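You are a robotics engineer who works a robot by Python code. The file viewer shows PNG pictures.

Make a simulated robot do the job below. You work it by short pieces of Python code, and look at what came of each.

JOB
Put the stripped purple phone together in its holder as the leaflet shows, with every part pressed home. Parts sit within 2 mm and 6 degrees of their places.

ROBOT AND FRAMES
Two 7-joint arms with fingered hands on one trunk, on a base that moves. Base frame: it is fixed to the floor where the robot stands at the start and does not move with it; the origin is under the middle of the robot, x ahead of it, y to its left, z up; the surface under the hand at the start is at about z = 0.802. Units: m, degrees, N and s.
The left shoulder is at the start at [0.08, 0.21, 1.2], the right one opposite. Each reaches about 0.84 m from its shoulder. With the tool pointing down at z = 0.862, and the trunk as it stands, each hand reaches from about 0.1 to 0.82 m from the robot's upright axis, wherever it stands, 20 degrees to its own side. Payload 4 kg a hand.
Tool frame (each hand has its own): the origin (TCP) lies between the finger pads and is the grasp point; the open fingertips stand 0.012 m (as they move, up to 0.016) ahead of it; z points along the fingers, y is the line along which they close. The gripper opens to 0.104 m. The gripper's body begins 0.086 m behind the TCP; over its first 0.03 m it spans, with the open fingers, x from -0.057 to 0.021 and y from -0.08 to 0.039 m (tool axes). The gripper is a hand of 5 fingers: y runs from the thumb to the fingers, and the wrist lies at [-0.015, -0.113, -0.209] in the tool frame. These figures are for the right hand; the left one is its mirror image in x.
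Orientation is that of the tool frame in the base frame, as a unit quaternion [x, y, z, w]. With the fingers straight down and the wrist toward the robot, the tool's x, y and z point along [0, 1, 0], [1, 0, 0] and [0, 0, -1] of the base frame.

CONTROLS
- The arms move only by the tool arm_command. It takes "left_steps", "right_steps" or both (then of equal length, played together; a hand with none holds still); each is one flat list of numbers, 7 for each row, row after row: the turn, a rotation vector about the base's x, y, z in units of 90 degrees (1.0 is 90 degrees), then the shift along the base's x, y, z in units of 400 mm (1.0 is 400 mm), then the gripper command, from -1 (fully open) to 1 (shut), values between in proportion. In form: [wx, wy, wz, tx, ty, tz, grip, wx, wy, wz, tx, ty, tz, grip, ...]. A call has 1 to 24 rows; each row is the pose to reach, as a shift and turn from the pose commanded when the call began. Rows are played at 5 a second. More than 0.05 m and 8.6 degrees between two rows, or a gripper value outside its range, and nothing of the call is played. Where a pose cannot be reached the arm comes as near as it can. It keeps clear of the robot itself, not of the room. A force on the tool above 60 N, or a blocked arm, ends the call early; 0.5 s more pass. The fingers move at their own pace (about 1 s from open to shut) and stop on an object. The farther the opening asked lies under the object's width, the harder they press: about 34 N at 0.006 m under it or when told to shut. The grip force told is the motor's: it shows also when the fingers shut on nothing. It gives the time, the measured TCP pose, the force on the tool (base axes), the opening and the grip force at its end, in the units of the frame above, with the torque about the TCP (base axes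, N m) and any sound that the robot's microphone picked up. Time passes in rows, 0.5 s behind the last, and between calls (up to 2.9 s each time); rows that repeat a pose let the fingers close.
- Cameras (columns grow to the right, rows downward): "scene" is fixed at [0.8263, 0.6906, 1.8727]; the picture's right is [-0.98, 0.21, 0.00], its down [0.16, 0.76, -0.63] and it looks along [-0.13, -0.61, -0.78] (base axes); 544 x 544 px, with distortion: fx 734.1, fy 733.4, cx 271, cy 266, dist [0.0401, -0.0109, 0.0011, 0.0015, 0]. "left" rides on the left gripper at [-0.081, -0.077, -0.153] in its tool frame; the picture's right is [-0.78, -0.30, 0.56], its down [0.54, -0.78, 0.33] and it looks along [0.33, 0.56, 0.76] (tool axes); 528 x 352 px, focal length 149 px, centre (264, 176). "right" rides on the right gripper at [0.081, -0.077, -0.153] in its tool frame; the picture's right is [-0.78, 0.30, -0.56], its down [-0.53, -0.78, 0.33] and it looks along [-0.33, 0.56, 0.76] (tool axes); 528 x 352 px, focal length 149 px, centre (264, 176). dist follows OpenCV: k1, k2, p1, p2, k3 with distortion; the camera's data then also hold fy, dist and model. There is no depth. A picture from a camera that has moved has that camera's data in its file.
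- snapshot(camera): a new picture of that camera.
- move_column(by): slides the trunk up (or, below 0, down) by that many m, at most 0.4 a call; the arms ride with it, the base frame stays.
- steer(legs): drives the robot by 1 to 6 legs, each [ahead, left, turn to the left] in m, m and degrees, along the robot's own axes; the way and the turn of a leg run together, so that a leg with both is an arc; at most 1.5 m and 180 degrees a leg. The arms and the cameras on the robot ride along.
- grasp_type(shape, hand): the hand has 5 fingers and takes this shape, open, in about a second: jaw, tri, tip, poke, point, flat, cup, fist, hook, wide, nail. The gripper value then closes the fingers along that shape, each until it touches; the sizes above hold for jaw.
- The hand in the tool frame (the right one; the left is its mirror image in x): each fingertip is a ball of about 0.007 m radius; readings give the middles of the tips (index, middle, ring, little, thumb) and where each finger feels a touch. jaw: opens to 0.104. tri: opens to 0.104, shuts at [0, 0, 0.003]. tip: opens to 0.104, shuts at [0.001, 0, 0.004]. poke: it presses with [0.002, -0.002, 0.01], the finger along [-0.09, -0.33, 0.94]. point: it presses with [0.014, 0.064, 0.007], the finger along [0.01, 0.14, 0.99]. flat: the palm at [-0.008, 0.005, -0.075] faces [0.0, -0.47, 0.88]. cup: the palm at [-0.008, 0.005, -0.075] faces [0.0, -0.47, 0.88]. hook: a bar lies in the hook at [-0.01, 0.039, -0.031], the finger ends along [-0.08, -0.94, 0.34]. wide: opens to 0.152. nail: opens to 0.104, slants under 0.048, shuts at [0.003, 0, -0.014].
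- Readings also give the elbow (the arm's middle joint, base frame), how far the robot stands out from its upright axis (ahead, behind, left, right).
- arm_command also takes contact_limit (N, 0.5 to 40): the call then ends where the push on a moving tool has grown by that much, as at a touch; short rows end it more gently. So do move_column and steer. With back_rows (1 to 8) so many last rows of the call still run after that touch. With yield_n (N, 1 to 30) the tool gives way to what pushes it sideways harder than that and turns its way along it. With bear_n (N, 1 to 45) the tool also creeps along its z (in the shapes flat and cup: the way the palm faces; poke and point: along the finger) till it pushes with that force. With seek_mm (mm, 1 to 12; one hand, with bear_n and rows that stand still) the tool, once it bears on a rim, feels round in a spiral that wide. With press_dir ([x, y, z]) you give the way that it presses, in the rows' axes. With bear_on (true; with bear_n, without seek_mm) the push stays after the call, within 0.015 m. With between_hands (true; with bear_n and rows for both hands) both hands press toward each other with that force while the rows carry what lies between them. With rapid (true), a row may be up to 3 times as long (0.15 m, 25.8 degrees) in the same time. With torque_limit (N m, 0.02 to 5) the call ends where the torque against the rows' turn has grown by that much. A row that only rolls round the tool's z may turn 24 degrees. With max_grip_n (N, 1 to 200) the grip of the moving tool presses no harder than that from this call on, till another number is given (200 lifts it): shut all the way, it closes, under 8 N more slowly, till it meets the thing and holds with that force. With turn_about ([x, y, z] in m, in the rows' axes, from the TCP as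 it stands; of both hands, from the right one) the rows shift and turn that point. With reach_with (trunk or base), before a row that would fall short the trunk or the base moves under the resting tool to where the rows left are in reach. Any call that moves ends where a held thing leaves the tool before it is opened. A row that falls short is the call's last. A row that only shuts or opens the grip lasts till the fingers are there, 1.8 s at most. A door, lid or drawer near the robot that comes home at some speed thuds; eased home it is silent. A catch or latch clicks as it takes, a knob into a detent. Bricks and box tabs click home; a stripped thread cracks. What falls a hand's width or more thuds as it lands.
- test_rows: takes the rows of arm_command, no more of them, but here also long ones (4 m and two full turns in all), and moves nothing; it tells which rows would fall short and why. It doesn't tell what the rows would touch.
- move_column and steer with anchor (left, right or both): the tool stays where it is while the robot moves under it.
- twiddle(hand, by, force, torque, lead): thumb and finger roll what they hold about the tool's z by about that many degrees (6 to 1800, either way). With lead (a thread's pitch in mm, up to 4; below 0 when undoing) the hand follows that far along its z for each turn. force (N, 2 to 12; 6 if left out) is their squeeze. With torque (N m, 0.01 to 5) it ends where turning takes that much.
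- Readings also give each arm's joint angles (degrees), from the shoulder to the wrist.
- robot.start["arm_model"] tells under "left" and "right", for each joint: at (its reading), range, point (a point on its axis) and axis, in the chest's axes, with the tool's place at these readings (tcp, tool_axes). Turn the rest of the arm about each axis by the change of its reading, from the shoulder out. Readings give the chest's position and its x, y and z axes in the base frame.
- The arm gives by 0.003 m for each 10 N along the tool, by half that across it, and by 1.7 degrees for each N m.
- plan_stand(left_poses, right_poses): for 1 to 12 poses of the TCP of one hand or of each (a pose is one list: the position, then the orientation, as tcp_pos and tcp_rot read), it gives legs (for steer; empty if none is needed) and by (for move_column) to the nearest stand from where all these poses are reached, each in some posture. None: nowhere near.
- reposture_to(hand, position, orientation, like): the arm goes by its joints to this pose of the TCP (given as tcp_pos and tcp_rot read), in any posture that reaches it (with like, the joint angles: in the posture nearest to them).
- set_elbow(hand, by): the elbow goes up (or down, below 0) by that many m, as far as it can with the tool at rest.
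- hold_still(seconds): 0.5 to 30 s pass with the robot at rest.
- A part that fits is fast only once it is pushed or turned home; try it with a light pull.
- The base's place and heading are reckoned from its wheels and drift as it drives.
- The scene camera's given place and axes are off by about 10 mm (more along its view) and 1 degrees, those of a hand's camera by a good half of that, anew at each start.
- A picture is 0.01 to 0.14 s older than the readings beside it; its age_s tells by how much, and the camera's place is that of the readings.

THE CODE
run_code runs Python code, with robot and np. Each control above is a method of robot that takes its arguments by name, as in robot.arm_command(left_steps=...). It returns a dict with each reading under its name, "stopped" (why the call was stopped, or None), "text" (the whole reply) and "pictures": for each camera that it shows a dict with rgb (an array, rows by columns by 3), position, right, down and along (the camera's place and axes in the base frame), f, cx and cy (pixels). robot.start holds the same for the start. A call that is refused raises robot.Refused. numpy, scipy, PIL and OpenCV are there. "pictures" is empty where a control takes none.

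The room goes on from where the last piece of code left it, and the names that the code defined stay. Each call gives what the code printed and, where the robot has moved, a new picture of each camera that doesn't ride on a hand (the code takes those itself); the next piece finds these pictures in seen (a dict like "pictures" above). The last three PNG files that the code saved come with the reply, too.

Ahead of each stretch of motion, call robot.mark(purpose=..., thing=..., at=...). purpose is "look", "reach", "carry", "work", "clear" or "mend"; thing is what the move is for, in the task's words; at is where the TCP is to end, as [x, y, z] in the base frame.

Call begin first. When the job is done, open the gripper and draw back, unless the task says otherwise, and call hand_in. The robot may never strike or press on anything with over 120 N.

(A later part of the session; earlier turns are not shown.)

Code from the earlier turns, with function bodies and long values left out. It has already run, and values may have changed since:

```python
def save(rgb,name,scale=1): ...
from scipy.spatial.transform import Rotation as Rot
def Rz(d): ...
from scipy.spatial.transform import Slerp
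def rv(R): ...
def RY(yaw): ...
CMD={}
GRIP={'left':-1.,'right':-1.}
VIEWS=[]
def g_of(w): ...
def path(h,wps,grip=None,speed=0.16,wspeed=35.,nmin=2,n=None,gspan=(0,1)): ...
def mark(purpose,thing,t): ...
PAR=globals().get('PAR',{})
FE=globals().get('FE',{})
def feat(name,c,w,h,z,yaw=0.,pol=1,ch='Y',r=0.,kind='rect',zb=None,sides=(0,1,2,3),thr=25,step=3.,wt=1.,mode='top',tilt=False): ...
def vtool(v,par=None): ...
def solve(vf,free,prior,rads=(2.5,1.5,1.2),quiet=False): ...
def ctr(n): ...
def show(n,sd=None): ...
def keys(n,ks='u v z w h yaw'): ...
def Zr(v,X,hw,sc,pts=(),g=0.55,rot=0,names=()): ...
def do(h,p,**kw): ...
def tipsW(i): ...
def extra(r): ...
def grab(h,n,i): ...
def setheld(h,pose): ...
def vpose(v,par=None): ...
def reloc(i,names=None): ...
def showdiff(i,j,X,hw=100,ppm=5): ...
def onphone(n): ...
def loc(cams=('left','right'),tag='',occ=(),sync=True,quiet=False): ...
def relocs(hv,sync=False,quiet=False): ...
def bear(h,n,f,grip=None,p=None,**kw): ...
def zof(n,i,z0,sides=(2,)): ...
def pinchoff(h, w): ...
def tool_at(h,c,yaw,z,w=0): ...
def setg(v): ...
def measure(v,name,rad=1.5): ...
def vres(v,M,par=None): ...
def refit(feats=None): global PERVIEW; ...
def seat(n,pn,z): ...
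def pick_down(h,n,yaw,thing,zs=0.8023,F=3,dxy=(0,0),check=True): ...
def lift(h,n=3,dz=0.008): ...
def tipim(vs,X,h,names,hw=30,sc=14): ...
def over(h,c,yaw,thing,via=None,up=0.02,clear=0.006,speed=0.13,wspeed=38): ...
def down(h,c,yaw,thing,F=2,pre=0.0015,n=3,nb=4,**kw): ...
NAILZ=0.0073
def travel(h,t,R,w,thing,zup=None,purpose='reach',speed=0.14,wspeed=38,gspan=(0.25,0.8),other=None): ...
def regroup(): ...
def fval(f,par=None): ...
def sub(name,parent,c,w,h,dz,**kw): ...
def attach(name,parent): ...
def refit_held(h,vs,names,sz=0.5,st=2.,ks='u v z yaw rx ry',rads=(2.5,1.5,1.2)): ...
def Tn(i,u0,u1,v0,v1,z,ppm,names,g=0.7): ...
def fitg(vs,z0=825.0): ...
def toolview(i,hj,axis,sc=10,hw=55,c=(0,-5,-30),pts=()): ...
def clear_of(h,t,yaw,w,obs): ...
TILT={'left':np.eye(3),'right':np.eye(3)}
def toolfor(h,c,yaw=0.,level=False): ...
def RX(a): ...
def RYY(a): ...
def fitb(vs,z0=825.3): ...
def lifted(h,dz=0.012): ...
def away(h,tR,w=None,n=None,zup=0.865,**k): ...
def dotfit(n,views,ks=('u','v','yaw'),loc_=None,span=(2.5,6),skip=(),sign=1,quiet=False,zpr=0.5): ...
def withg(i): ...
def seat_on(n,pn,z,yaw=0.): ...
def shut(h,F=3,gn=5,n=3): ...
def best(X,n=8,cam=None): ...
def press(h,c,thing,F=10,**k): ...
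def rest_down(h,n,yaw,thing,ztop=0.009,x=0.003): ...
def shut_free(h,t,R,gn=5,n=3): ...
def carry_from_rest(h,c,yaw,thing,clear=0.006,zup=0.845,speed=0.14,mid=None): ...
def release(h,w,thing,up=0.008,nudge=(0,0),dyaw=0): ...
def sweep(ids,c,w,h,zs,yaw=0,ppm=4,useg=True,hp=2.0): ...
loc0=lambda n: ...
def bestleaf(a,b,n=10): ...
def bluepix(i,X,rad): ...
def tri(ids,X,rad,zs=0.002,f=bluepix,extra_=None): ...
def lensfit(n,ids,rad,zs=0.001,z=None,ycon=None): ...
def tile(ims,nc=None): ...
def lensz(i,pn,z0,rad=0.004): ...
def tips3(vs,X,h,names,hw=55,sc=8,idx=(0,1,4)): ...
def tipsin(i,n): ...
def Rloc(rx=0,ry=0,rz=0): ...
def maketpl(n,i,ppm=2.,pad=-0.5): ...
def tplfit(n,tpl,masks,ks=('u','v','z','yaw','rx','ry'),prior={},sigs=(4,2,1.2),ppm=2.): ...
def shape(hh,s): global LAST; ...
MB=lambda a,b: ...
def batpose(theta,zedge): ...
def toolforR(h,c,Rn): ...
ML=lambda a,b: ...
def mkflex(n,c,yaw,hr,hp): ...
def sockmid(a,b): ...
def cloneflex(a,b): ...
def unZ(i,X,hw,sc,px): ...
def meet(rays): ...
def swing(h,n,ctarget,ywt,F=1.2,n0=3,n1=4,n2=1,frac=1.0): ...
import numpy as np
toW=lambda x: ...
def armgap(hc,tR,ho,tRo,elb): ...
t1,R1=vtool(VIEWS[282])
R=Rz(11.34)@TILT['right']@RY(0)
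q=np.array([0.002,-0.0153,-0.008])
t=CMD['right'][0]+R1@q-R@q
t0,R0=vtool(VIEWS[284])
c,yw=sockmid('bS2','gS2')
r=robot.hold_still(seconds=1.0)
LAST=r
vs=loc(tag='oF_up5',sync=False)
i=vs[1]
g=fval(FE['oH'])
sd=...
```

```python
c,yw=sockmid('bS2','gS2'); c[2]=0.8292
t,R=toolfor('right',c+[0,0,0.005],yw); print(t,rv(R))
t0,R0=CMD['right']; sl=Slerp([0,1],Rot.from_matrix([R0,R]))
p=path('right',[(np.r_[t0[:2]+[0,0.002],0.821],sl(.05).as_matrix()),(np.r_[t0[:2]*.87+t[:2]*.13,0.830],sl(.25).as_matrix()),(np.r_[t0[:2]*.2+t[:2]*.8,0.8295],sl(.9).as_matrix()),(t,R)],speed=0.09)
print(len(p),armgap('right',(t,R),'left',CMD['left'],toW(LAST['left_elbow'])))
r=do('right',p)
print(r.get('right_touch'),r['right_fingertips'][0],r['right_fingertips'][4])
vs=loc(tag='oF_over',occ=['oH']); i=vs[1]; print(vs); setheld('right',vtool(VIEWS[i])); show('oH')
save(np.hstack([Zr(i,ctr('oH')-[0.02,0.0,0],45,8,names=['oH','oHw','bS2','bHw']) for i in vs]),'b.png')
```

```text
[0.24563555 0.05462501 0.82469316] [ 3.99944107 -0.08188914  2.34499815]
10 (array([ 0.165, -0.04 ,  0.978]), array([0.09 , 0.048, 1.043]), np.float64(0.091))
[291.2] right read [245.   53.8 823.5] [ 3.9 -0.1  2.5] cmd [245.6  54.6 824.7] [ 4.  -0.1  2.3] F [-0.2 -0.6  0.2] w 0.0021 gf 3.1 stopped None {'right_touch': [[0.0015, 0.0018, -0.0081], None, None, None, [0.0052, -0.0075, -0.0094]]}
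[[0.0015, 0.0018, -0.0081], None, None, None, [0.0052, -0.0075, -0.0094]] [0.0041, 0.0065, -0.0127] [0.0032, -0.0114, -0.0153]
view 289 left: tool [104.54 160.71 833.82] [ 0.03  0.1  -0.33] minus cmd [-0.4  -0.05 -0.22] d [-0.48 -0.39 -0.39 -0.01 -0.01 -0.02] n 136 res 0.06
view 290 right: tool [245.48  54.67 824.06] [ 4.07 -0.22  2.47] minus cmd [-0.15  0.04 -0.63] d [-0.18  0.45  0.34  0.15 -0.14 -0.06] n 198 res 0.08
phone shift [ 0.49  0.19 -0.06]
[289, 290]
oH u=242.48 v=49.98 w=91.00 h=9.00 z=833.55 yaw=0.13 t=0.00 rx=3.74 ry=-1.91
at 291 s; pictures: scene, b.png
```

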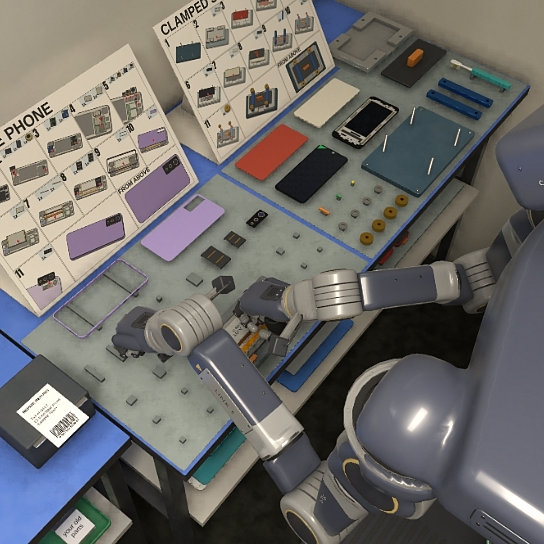

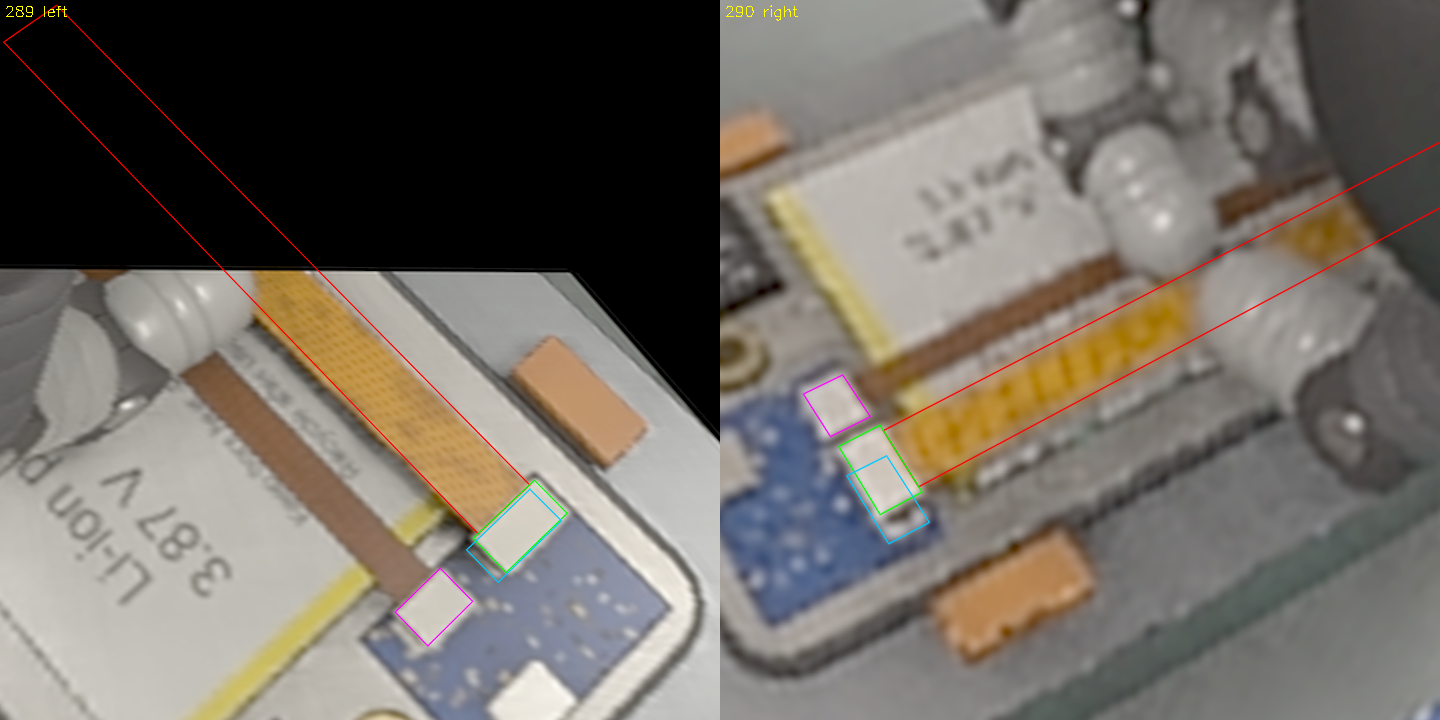

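```python
for i in vs: VIEWS[i]['occ']=[o for o in VIEWS[i]['occ'] if o not in('oH','bH')]
g=fval(FE['oH']); PAR['oH.v']+=0.5
sd=solve({i:['oH','oHw'] for i in vs},keys('oH','u v z yaw rx ry'),{'oH.z':(g['z']-0.5,1.),'oH.rx':(0,8),'oH.ry':(0,4)},(3,2.5,1.5,1.2)); show('oH',sd); show('oHw'); show('oHs'); grab('right','oH',vs[1]); show('bS2'); show('gS2')
feat('bWp',tuple(ctr('bHw')[:2]*1000),5.6,7.7,828.,0.6,1,'Y',thr=12,step=1.2)
sd=solve({i:['bWp'] for i in vs},keys('bWp','u v z'),{'bWp.z':(828,2.)},(1.5,1.2,1.)); show('bWp',sd); show('bS1')
save(np.hstack([Zr(i,ctr('bHw')+[0.004,-0.007,0],20,17,names=['oH','oHw','bWp']) for i in vs]),'b.png')
```

```text
fit {289: (46, 0.14), 290: (49, 0.14)}
oH u=242.31±0.05 v=50.96±0.07 w=91.00 h=9.00 z=831.91±0.25 yaw=1.36±0.12 t=0.00 rx=1.54±0.99 ry=0.05±0.42
oHw u=194.02 v=49.81 w=5.60 h=10.70 z=831.99 yaw=1.36 t=0.00 rx=1.54 ry=0.05
oHs u=290.59 v=52.11 w=5.60 h=10.70 z=831.92 yaw=1.36 t=0.00 rx=1.54 ry=0.05
in hand [ 3.29 -3.   -8.1 ] yaw -1.11
bS2 u=194.32 v=49.79 w=5.58 h=11.35 z=825.15 yaw=0.10 t=0.00
gS2 u=291.05 v=50.07 w=5.43 h=11.20 z=824.72 yaw=0.12 t=0.00
fit {289: (16, 0.3), 290: (16, 0.11)}
bWp u=194.24±0.07 v=63.74±0.08 w=5.60 h=7.70 z=828.69±0.31 yaw=0.60 t=0.00
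bS1 u=194.26 v=64.72 w=5.78 h=8.46 z=825.15 yaw=0.10 t=0.00
at 291 s; pictures: b.png
```

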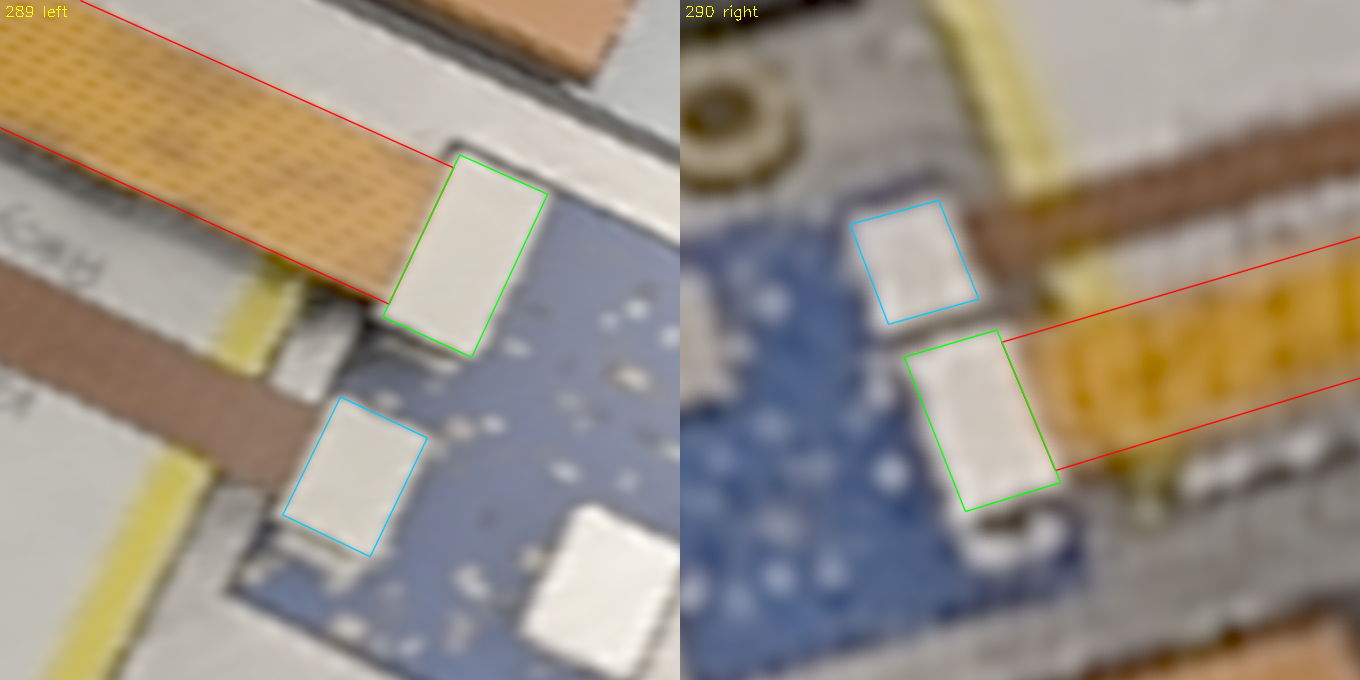

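```python
c,yw=sockmid('bS2','gS2'); c[2]=0.8292
vs=down('right',c,yw,'orange flex cable',F=1,pre=0.0006,n=3,nb=2)
for i in vs: VIEWS[i]['occ']=[o for o in VIEWS[i]['occ'] if o not in('oH','bH')]
g=fval(FE['oH']); print(vs,LAST.get('right_touch'),LAST.get('heard'))
def fitflex(n,vs,z=None,names=None,sz=1.):
    for i in vs: VIEWS[i]['occ']=[o for o in VIEWS[i]['occ'] if o not in('oH','bH')]
    g=fval(FE[n]); sd=solve({i:names or [n,n+'w',n+'s'] for i in vs},keys(n,'u v z yaw rx ry'),{n+'.z':(z or g['z'],sz),n+'.rx':(0,5),n+'.ry':(0,2)},(2.5,1.5,1.2)); show(n,sd)
    a,b=('bS2','gS2') if n=='oH' else ('bS1','gS1')
    print('white off',((ctr(n+'w')-ctr(a))*1000).round(2)[:2],round(ctr(n+'w')[2]*1000,2),'silver off',((ctr(n+'s')-ctr(b))*1000).round(2)[:2],round(ctr(n+'s')[2]*1000,2))
fitflex('oH',vs,names=['oH','oHw']); grab('right','oH',vs[1])
save(np.hstack([Zr(i,ctr('oH')-[0.025,-0.004,0],36,10,names=['oH','oHw','bS2']) for i in vs]),'b.png')
```

```text
[292.7] right read [244.9  53.  820. ] [ 3.8 -0.3  1.1] cmd [245.9  53.6 821.9] [ 4.  -0.   1.3] F [-0.6  0.5  1.9] w 0.0025 gf 3.0 stopped None {'left_mean force': [-0.05, 0.03, 0.12], 'right_mean force': [0.04, 0.23, 1.98], 'right_touch': [[0.0025, 0.0038, -0.0077], None, None, None, [0.0053, -0.007, -0.0074]]}
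[0.004, 0.0058, -0.0143] [0.0032, -0.0114, -0.0153]
view 291 left: tool [104.51 160.57 833.81] [ 0.02  0.1  -0.33] minus cmd [-0.03 -0.15 -0.01] d [-0.45 -0.38 -0.34 -0.02 -0.01 -0.02] n 134 res 0.06
view 292 right: tool [245.55  54.04 821.29] [ 3.93 -0.29  1.12] minus cmd [-0.36  0.48  1.74] d [ 0.04 -0.08  0.82  0.13 -0.03 -0.04] n 199 res 0.07
phone shift [ 0.38  0.24 -0.03]
oH u=242.28 v=50.42 w=91.00 h=9.00 z=829.15 yaw=0.01 t=0.00 rx=1.41 ry=0.02
to go [ 0.4  -0.5   0.05]
[291, 292] [[0.0025, 0.0038, -0.0077], None, None, None, [0.0053, -0.007, -0.0074]] None
fit {291: (47, 0.17), 292: (48, 0.22)}
oH u=242.27±0.04 v=50.00±0.08 w=91.00 h=9.00 z=829.32±0.29 yaw=-0.04±0.14 t=0.00 rx=4.38±0.94 ry=0.26±0.48
white off [-0.26  0.21] 829.59 silver off [-0.39 -0.17] 829.16
in hand [ 3.31 -3.41 -8.3 ] yaw -1.16
at 293 s; pictures: scene, b.png
```

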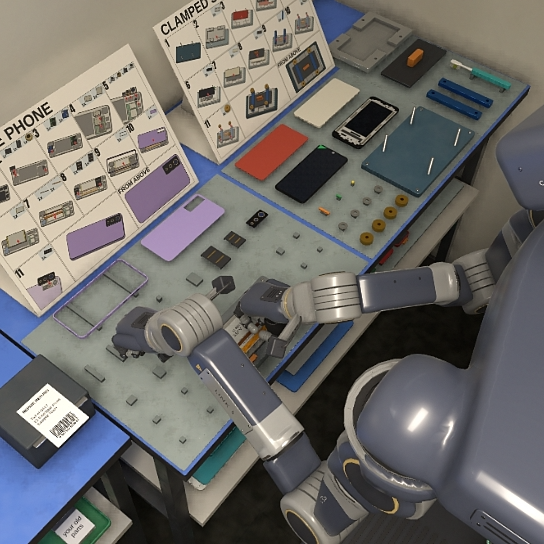

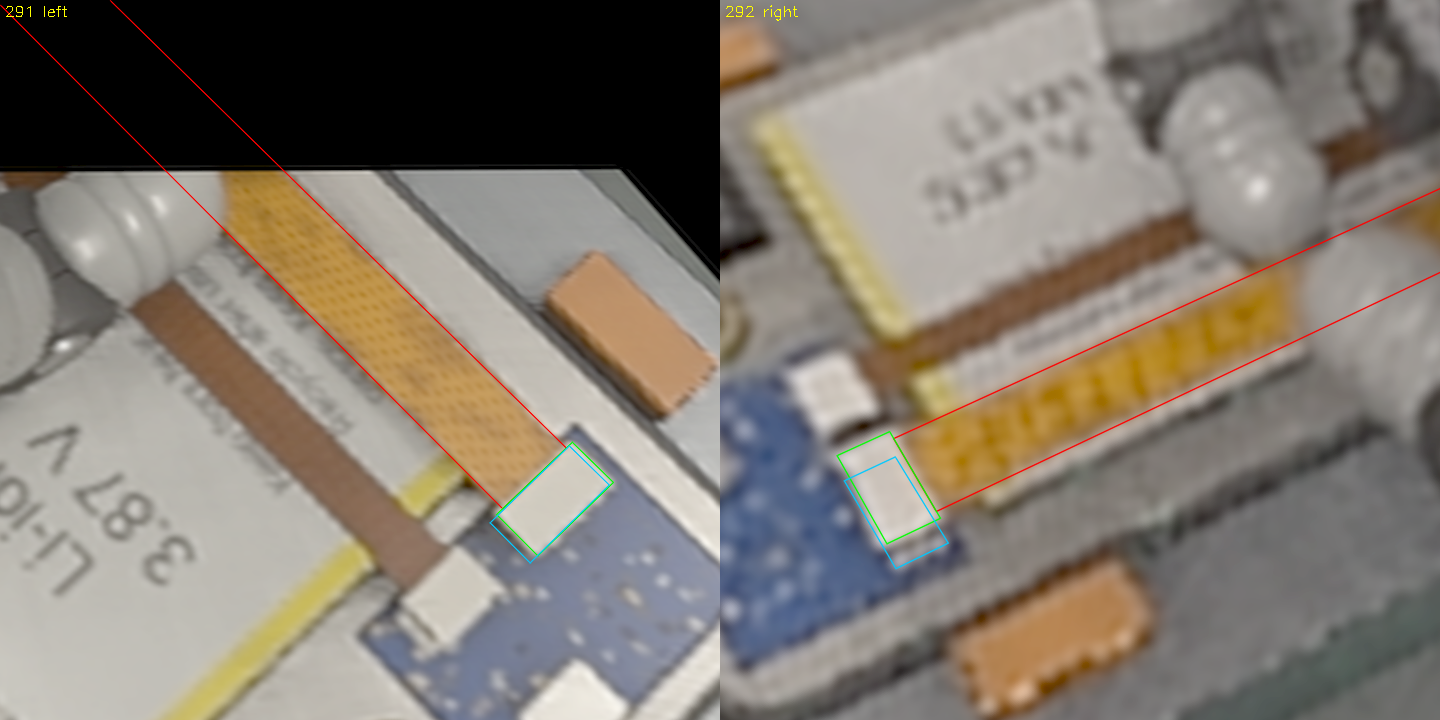

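```python
t0,R0=CMD['right']; t=t0+[0.0003,0,0]; mark('work','orange flex cable',t-[0,0,0.001])
r=bear('right',0,6,p=[(t,R0,1.0)]*5); print(r.get('right_touch'),r.get('heard'),r['right_fingertips'][0],r['right_fingertips'][4])
vs=loc(tag='oH_bear',sync=False); print(vs)
CMD['right']=(np.r_[vtool(VIEWS[vs[1]])[0][:2],CMD['right'][0][2]],vtool(VIEWS[vs[1]])[1])
fitflex('oH',vs,z=828.6,names=['oH','oHw'])
sd=solve({i:['bWp'] for i in vs},keys('bWp','u v z'),{'bWp.z':(828,2.)},(1.5,1.2,1.)); show('bWp',sd); show('bS1')
save(np.hstack([Zr(i,ctr('oH')-[0.025,-0.004,0],36,10,names=['oH','oHw','bS2']) for i in vs]),'b.png')
```

```text
[293.8] right read [245.5  54.1 821.7] [3.9 0.  1.1] cmd [245.8  54.  819.5] [ 3.9 -0.3  1.1] F [-0.1  0.6  5. ] w 0.0033 gf 3.1 stopped None {'left_mean force': [-0.06, 0.27, -0.13], 'right_mean force': [0.23, 0.46, 5.16], 'right_touch': [[0.0037, 0.0054, -0.0078], None, None, None, [0.0041, -0.0074, -0.0078]]}
[[0.0037, 0.0054, -0.0078], None, None, None, [0.0041, -0.0074, -0.0078]] None [0.004, 0.0058, -0.0143] [0.0032, -0.0114, -0.0153]
view 293 left: tool [104.58 160.28 833.99] [ 0.05  0.1  -0.33] minus cmd [ 0.04 -0.43  0.17] d [-0.46 -0.42 -0.39  0.   -0.01 -0.02] n 137 res 0.05
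view 294 right: tool [245.74  54.35 820.91] [ 4.07 -0.13  1.17] minus cmd [-0.11  0.31  1.21] d [-0.39 -0.03 -0.47  0.16 -0.14 -0.02] n 199 res 0.08
phone shift [ 0.45  0.24 -0.03]
[293, 294]
fit {293: (47, 0.18), 294: (48, 0.22)}
oH u=242.42±0.04 v=50.14±0.08 w=91.00 h=9.00 z=828.91±0.29 yaw=-0.07±0.16 t=0.00 rx=9.69±0.82 ry=0.35±0.47
white off [-0.17  0.35] 829.25 silver off [-0.3  -0.05] 828.66
fit {293: (16, 0.22), 294: (16, 0.11)}
bWp u=194.26±0.07 v=63.68±0.08 w=5.60 h=7.70 z=828.48±0.31 yaw=0.60 t=0.00
bS1 u=194.23 v=64.74 w=5.78 h=8.46 z=825.15 yaw=0.13 t=0.00
at 294 s; pictures: scene, b.png
```

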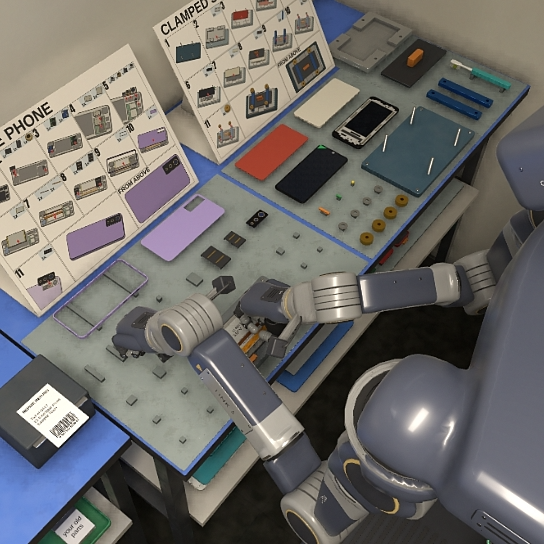

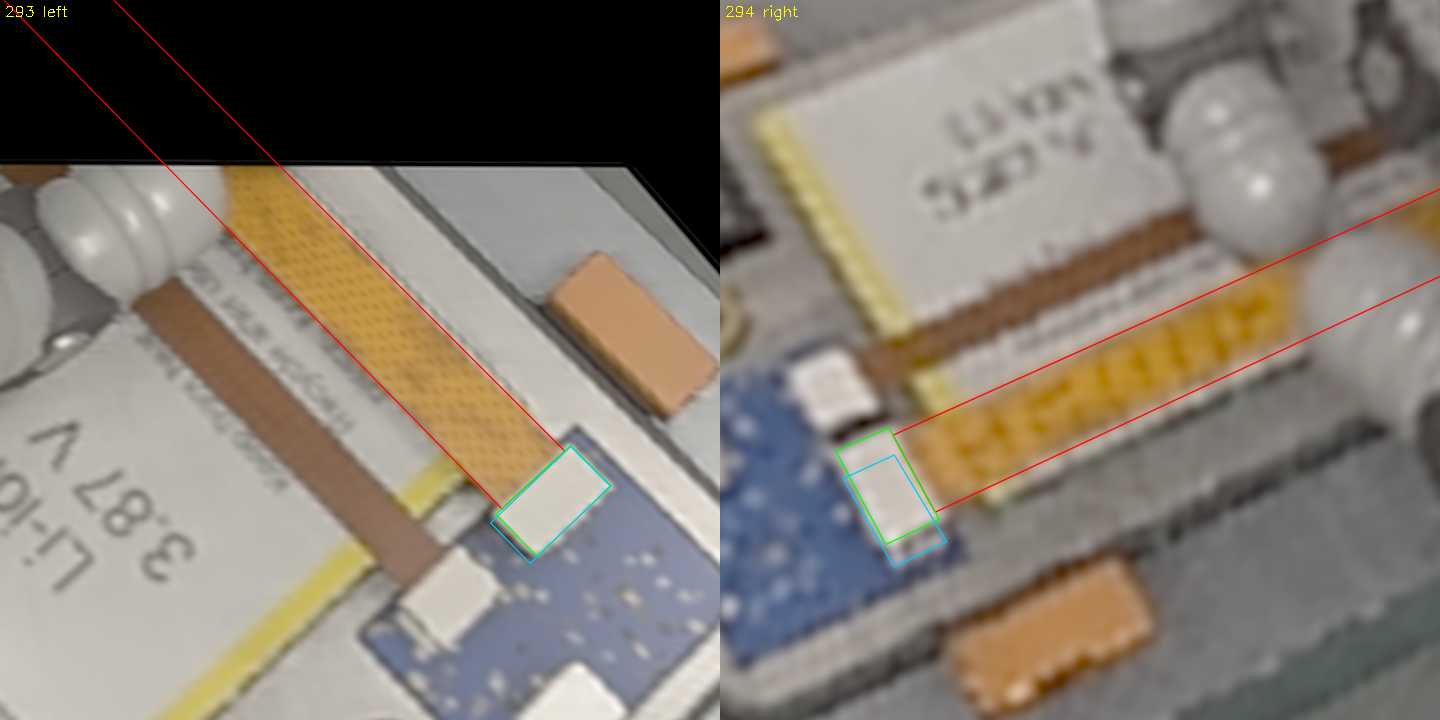

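```python
t0,R0=CMD['right']; t=np.r_[t0[:2],0.8213]; g=g_of(0.011); mark('clear','orange flex cable',t+[0,0,0.006])
r=do('right',[(t,R0,1.0),(t+[0,0,0.0004],R0,g),(t+[0,0,0.0007],R0,g),(t+[0,0,0.003],R0,g),(t+[0,0,0.006],R0,g)])
vs=loc(tag='oH_released',occ=['oH']); print(vs,r.get('heard'))
PAR['oH.rx']=0
save(np.hstack([Zr(i,ctr('oH')-[0.025,-0.004,0],36,10,names=['oH','oHw','bS2']) for i in vs]),'a.png')
fitflex('oH',vs,z=829,names=['oH','oHw'])
sd=solve({i:['bWp'] for i in vs},keys('bWp','u v z'),{'bWp.z':(828,2.)},(1.5,1.2,1.)); show('bWp',sd); show('bS1')
save(np.hstack([Zr(i,ctr('oH')-[0.025,-0.004,0],36,10,names=['oH','oHw','bS2']) for i in vs]),'b.png')
```

```text
[295.9] right read [246.3  53.5 824.9] [ 3.8 -0.2  1.1] cmd [245.7  54.3 827.3] [ 4.1 -0.1  1.2] F [-0.3 -0.2  0.3] w 0.0112 gf 0.1 stopped None {}
view 295 left: tool [104.56 160.6  833.88] [ 0.03  0.1  -0.33] minus cmd [ 0.02 -0.11  0.06] d [-0.46 -0.43 -0.38 -0.01 -0.01 -0.02] n 137 res 0.06
view 296 right: tool [245.9   53.58 825.83] [ 3.93 -0.25  1.16] minus cmd [ 0.16 -0.77 -1.47] d [-0.39 -0.    1.08  0.15 -0.08 -0.02] n 198 res 0.08
phone shift [ 0.4   0.26 -0.04]
[295, 296] None
fit {295: (48, 0.16), 296: (51, 0.17)}
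oH u=242.52±0.04 v=49.32±0.07 w=91.00 h=9.00 z=828.58±0.26 yaw=0.70±0.13 t=0.00 rx=3.00±0.96 ry=-0.42±0.43
white off [-0.01 -1.1 ] 828.28 silver off [-0.15 -0.27] 828.99
fit {295: (16, 0.21), 296: (16, 0.13)}
bWp u=194.24±0.07 v=63.83±0.08 w=5.60 h=7.70 z=828.30±0.33 yaw=0.60 t=0.00
bS1 u=194.18 v=64.77 w=5.78 h=8.46 z=825.15 yaw=0.13 t=0.00
at 296 s; pictures: scene, a.png, b.png
```

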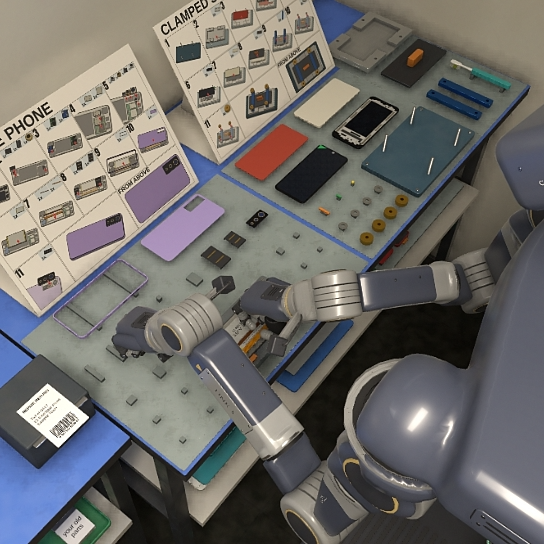

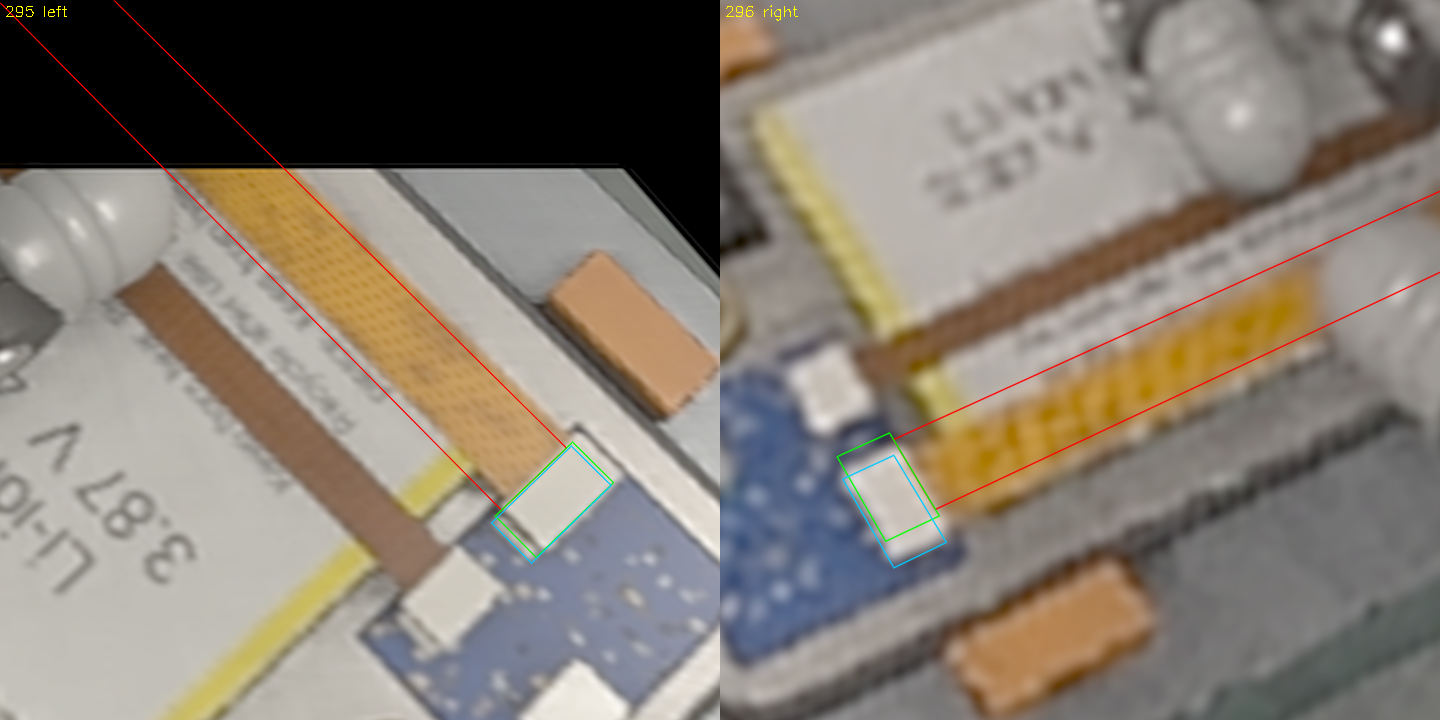

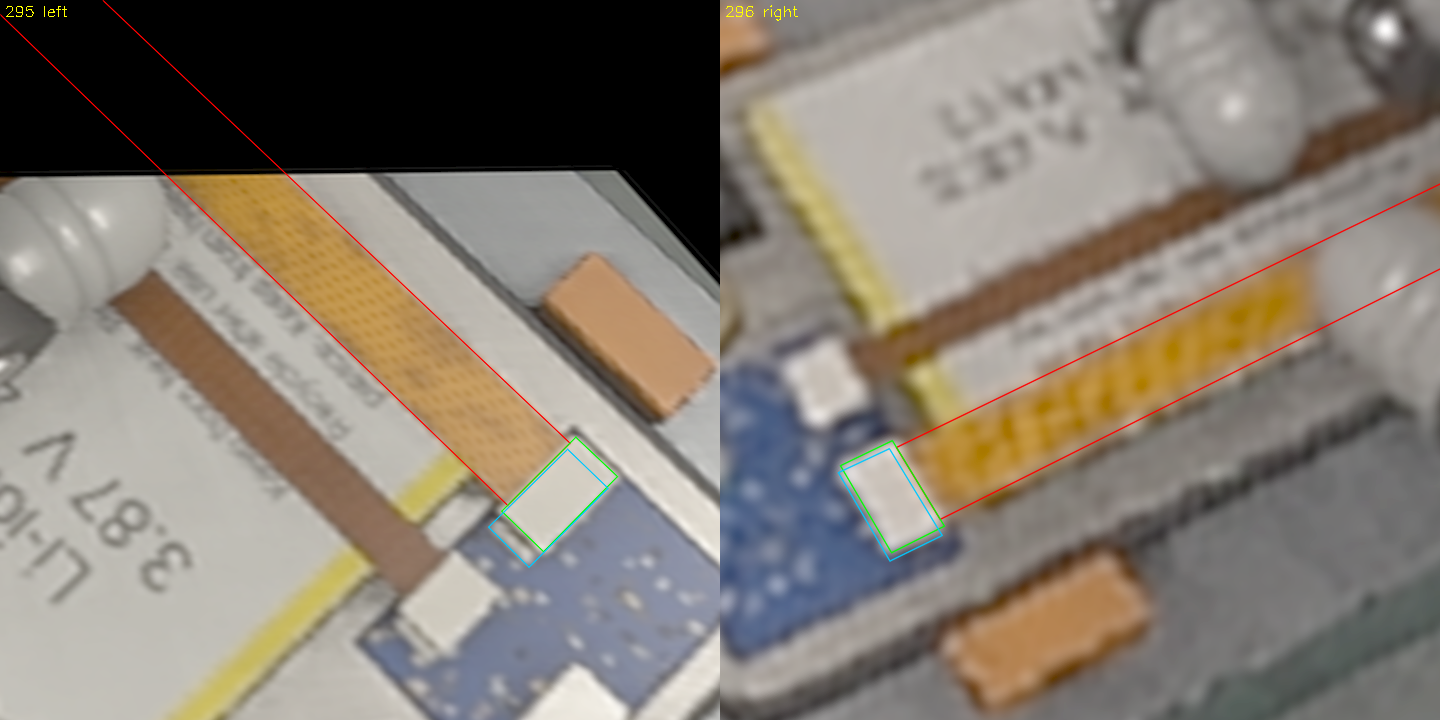

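```python
TILT['right']=np.eye(3)
g=fval(FE['oH']); pc=ctr('oH')+Rz(g['yaw'])@[-0.025,0,0]; pc[2]=0.8285
R=RY(15); off=np.array([0.004,0.002,0]); t=pc-R@off-[0,0,NAILZ-0.0012]; print(t*1000,armgap('right',(t,R),'left',CMD['left'],toW(LAST['left_elbow'])))
mark('work','orange flex cable',t-[0,0,0.0012])
t0,R0=CMD['right']
p=path('right',[(np.r_[t[:2]*.75+t0[:2]*.25,t0[2]+0.0005],R),(t,R)],1.0,n=5,gspan=(0,0.6))
do('right',p+[p[-1]],max_grip_n=5); r=bear('right',5,1.2); print(r.get('right_touch'),r.get('heard'),r['right_fingertips'][0],r['right_fingertips'][4])
vs=loc(tag='oH_touch',sync=False); print(vs)
CMD['right']=(np.r_[vtool(VIEWS[vs[1]])[0][:2],CMD['right'][0][2]],vtool(VIEWS[vs[1]])[1])
fitflex('oH',vs,z=828.6,names=['oH','oHw'])
save(np.hstack([Zr(i,ctr('oH')-[0.025,-0.004,0],36,10,names=['oH','oHw','bS2']) for i in vs]),'b.png')
```

```text
[221.90562822  48.11673646 822.4       ] (array([ 0.161, -0.051,  0.982]), array([0.089, 0.048, 1.043]), np.float64(0.087))
[297.6] right read [221.6  47.8 823.2] [-0.1  0.3 14.7] cmd [221.9  48.1 822.4] [ 0.  0. 15.] F [-0.2 -0.9 -0.1] w 0.0002 gf 4.7 stopped None {}
[298.8] right read [221.7  48.6 821.1] [-0.1  0.3 14.6] cmd [221.9  48.1 822.4] [ 0.  0. 15.] F [-1.  -1.3  0.9] w 0.0002 gf 5.3 stopped None {'left_mean force': [-0.21, 0.02, -0.14], 'right_mean force': [-0.41, 0.22, 1.06]}
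None None [0.0055, 0.0041, -0.0128] [0.0033, -0.0072, -0.0148]
view 297 left: tool [104.65 160.5  833.82] [ 0.    0.12 -0.3 ] minus cmd [ 0.09 -0.1  -0.06] d [-0.38 -0.45 -0.28 -0.04  0.01  0.01] n 97 res 0.06
view 298 right: tool [221.31  48.84 822.11] [ 0.04  0.3  14.69] minus cmd [-0.6   0.73  0.96] d [ 0.21  0.12  1.13  0.21 -0.05  0.03] n 195 res 0.07
phone shift [0.51 0.3  0.02]
[297, 298]
fit {297: (6, 0.06), 298: (30, 0.12)}
oH u=242.27±0.08 v=48.84±0.85 w=91.00 h=9.00 z=828.85±0.85 yaw=0.69±1.01 t=0.00 rx=0.14±2.53 ry=0.59±1.19
white off [-0.39 -1.56] 829.4 silver off [-0.53 -0.8 ] 828.4
at 299 s; pictures: scene, b.png
```

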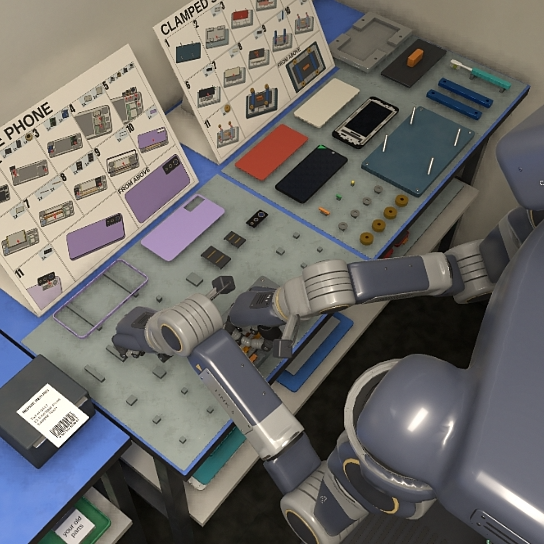

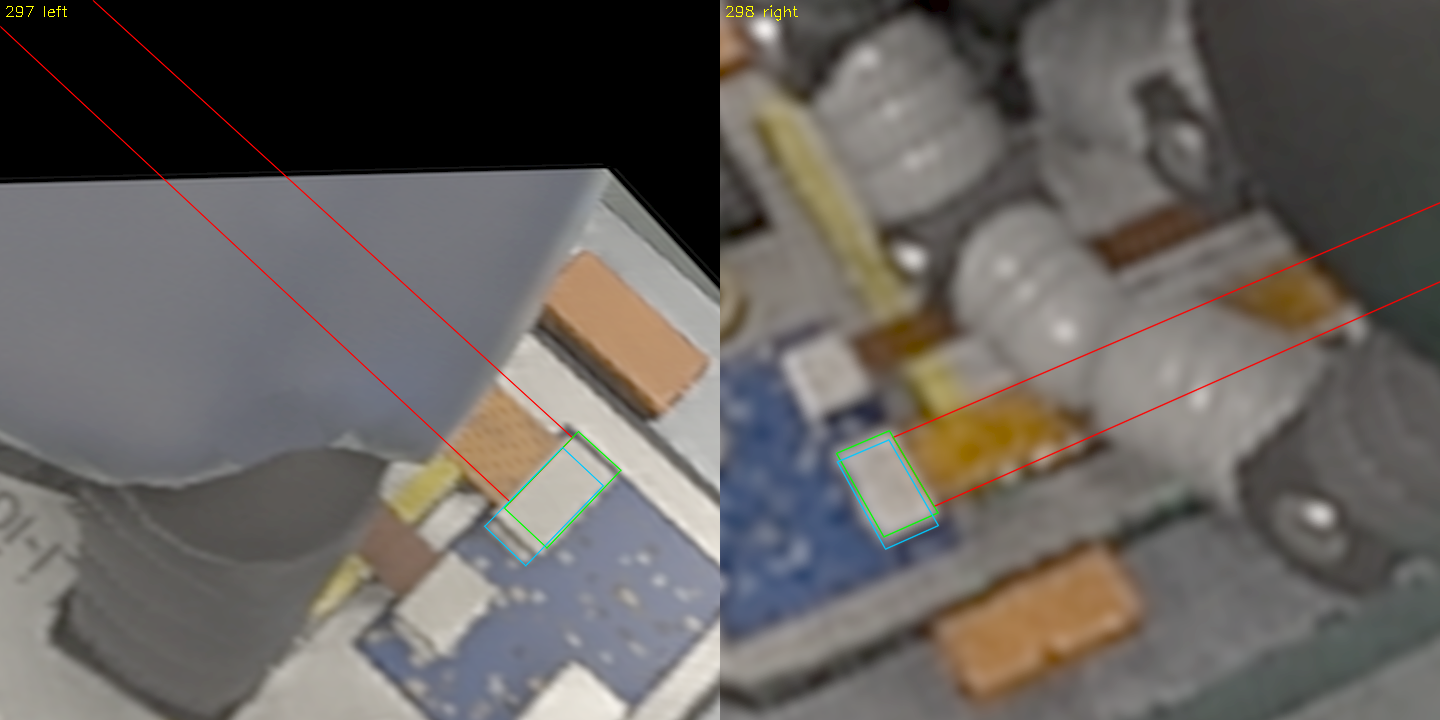

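```python
feat('oWp',(194.2,48.7),5.6,10.7,828.4,0.6,1,'Y',thr=12,step=1.2)
def plugs(vs,names=(('oWp','bS2'),('bWp','bS1'))):
    sv={i:(VIEWS[i]['hands'],VIEWS[i]['occ']) for i in vs}
    for i in vs: VIEWS[i]['hands']={}; VIEWS[i]['occ']=[]
    for n,s in names:
        sd=solve({i:[n] for i in vs},keys(n,'u v z'),{n+'.z':(828.3,2.)},(1.5,1.2,1.)); print(n,'off',((ctr(n)-ctr(s))*1000).round(2)[:2],'z',round(ctr(n)[2]*1000,2))
    for i in vs: VIEWS[i]['hands'],VIEWS[i]['occ']=sv[i]
plugs([297,298])
for k,val in dict(u=242.5,v=49.3,z=828.6,yaw=0.7,rx=0.,ry=0.).items(): PAR['oH.'+k]=val
c,yw=sockmid('bS2','gS2')
r=swing('right','oH',c,yw,n0=0,n1=3,n2=1); print(r.get('right_touch'),r.get('heard'))
vs=loc(tag='oH_swung',sync=False); print(vs)
CMD['right']=(np.r_[vtool(VIEWS[vs[1]])[0][:2],CMD['right'][0][2]],vtool(VIEWS[vs[1]])[1])
PAR['oWp.v']+=0.6
plugs(vs)
save(np.hstack([Zr(i,ctr('oH')-[0.04,-0.006,0],24,15,names=['oWp','bWp','bS2']) for i in vs]),'b.png')
```

```text
fit {297: (20, 0.13), 298: (20, 0.08)}
oWp off [-0.26 -0.88] z 828.38
fit {297: (16, 0.25), 298: (16, 0.15)}
bWp off [ 0.04 -0.93] z 828.17
swing -0.4561299170916857 [0.23338738 0.89355049 0.        ]
[299.9] right read [220.7  48.6 821.7] [-0.1  0.3 14.7] cmd [221.5  49.7 821.2] [ 0.   0.3 14.2] F [0.3 0.5 0.6] w 0.0002 gf 5.3 stopped None {}
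None None
view 299 left: tool [104.63 160.75 833.81] [ 0.01  0.12 -0.31] minus cmd [ 0.07  0.15 -0.07] d [-0.38 -0.41 -0.34 -0.03  0.01 -0.  ] n 94 res 0.06
view 300 right: tool [221.69  49.64 822.16] [-0.    0.26 14.65] minus cmd [ 0.14 -0.1   0.26] d [ 0.45  0.69  0.87  0.12 -0.02 -0.06] n 192 res 0.06
phone shift [ 0.49  0.32 -0.03]
[299, 300]
fit {299: (20, 0.24), 300: (20, 0.12)}
oWp off [ 0.1  -0.57] z 828.35
fit {299: (16, 0.17), 300: (16, 0.08)}
bWp off [ 0.06 -1.08] z 828.35
at 300 s; pictures: scene, b.png
```

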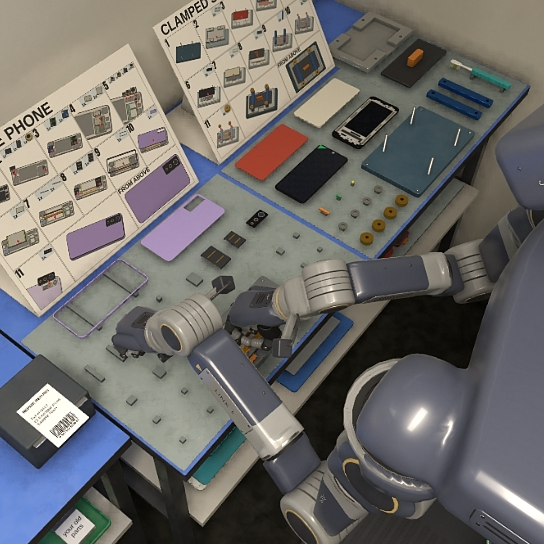

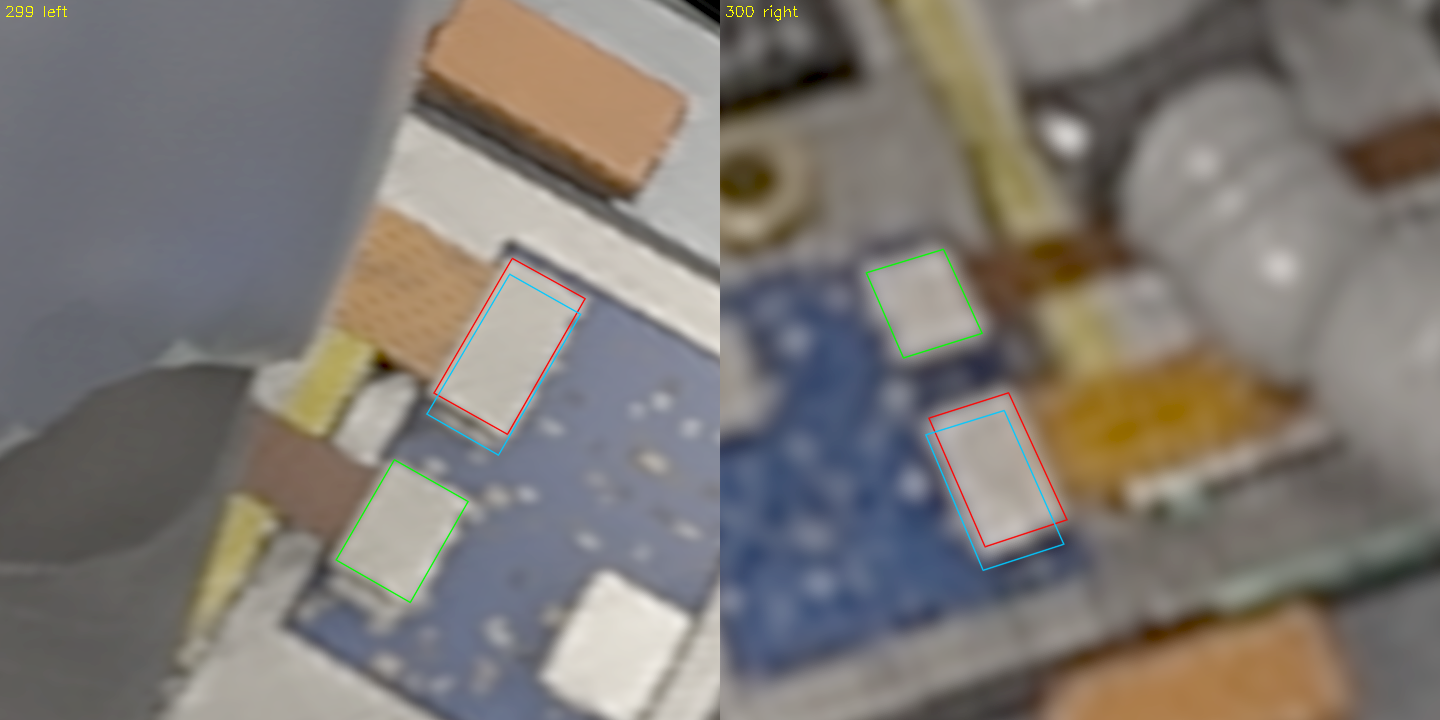

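```python
t0,R0=CMD['right']; t=t0+[0,0.0007,0]; R=Rz(-0.4)@R0
r=bear('right',0,1.2,p=[((t0+t)/2,R,1.0),(t,R,1.0),(t,R,1.0)])
vs=loc(tag='oH_swung2',sync=False); PAR['oWp.v']+=0.4; plugs(vs)
off=(ctr('oWp')-ctr('bS2'))[:2]*1000
if np.abs(off).max()<0.5:
    r=bear('right',6,10); print(r.get('right_touch'),r.get('heard'))
    vs=loc(tag='oH_pressed',sync=False); print(vs); plugs(vs)
CMD['right']=(np.r_[vtool(VIEWS[vs[1]])[0][:2],CMD['right'][0][2]],vtool(VIEWS[vs[1]])[1])
save(np.hstack([Zr(i,ctr('oH')-[0.04,-0.006,0],24,15,names=['oWp','bWp','bS2']) for i in vs]),'b.png')
```

```text
[300.7] right read [221.9  49.3 821.5] [-0.2  0.2 14.2] cmd [221.7  50.3 821.9] [ 0.   0.3 14.3] F [-0.3 -1.1  1.3] w 0.0002 gf 4.9 stopped None {}
view 301 left: tool [104.69 160.37 833.96] [ 0.03  0.13 -0.3 ] minus cmd [ 0.13 -0.22  0.09] d [-0.37 -0.48 -0.3  -0.02  0.01  0.01] n 97 res 0.06
view 302 right: tool [221.21  50.13 822.16] [-0.06  0.25 14.16] minus cmd [-0.48 -0.2   0.81] d [ 0.4   0.82  0.12  0.15 -0.06 -0.02] n 196 res 0.08
phone shift [ 0.53  0.2  -0.03]
fit {301: (20, 0.14), 302: (20, 0.1)}
oWp off [-0.19 -0.06] z 828.44
fit {301: (16, 0.17), 302: (16, 0.11)}
bWp off [ 0.07 -0.92] z 828.36
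[302.2] right read [220.4  50.2 820.2] [ 0.1  0.6 14.2] cmd [221.7  50.3 821.4] [ 0.   0.3 14.3] F [-1.6  1.2  8.6] w 0.0002 gf 5.4 stopped None {'left_mean force': [-0.26, -0.2, -0.13], 'right_mean force': [0.51, 0.95, 7.96], 'right_touch': [[0.0058, 0.0027, -0.0103], None, None, None, None], 'heard': 'snap'}
[[0.0058, 0.0027, -0.0103], None, None, None, None] snap
view 303 left: tool [104.44 160.21 834.04] [ 0.02  0.1  -0.29] minus cmd [-0.13 -0.39  0.16] d [ 1.25 -0.45  0.41  0.01 -0.06 -0.06] n 95 res 0.06
view 304 right: tool [220.59  50.58 820.58] [ 0.39  0.56 14.22] minus cmd [-1.09  0.24  4.18] d [-0.28 -0.19  0.64  0.23 -0.01 -0.02] n 200 res 0.07
phone shift [ 0.65  0.27 -0.04]
[303, 304]
fit {303: (20, 0.11), 304: (20, 0.11)}
oWp off [-0.   -0.13] z 828.3
fit {303: (16, 0.13), 304: (16, 0.19)}
bWp off [ 0.1  -1.06] z 828.23
at 302 s; pictures: scene, b.png
```

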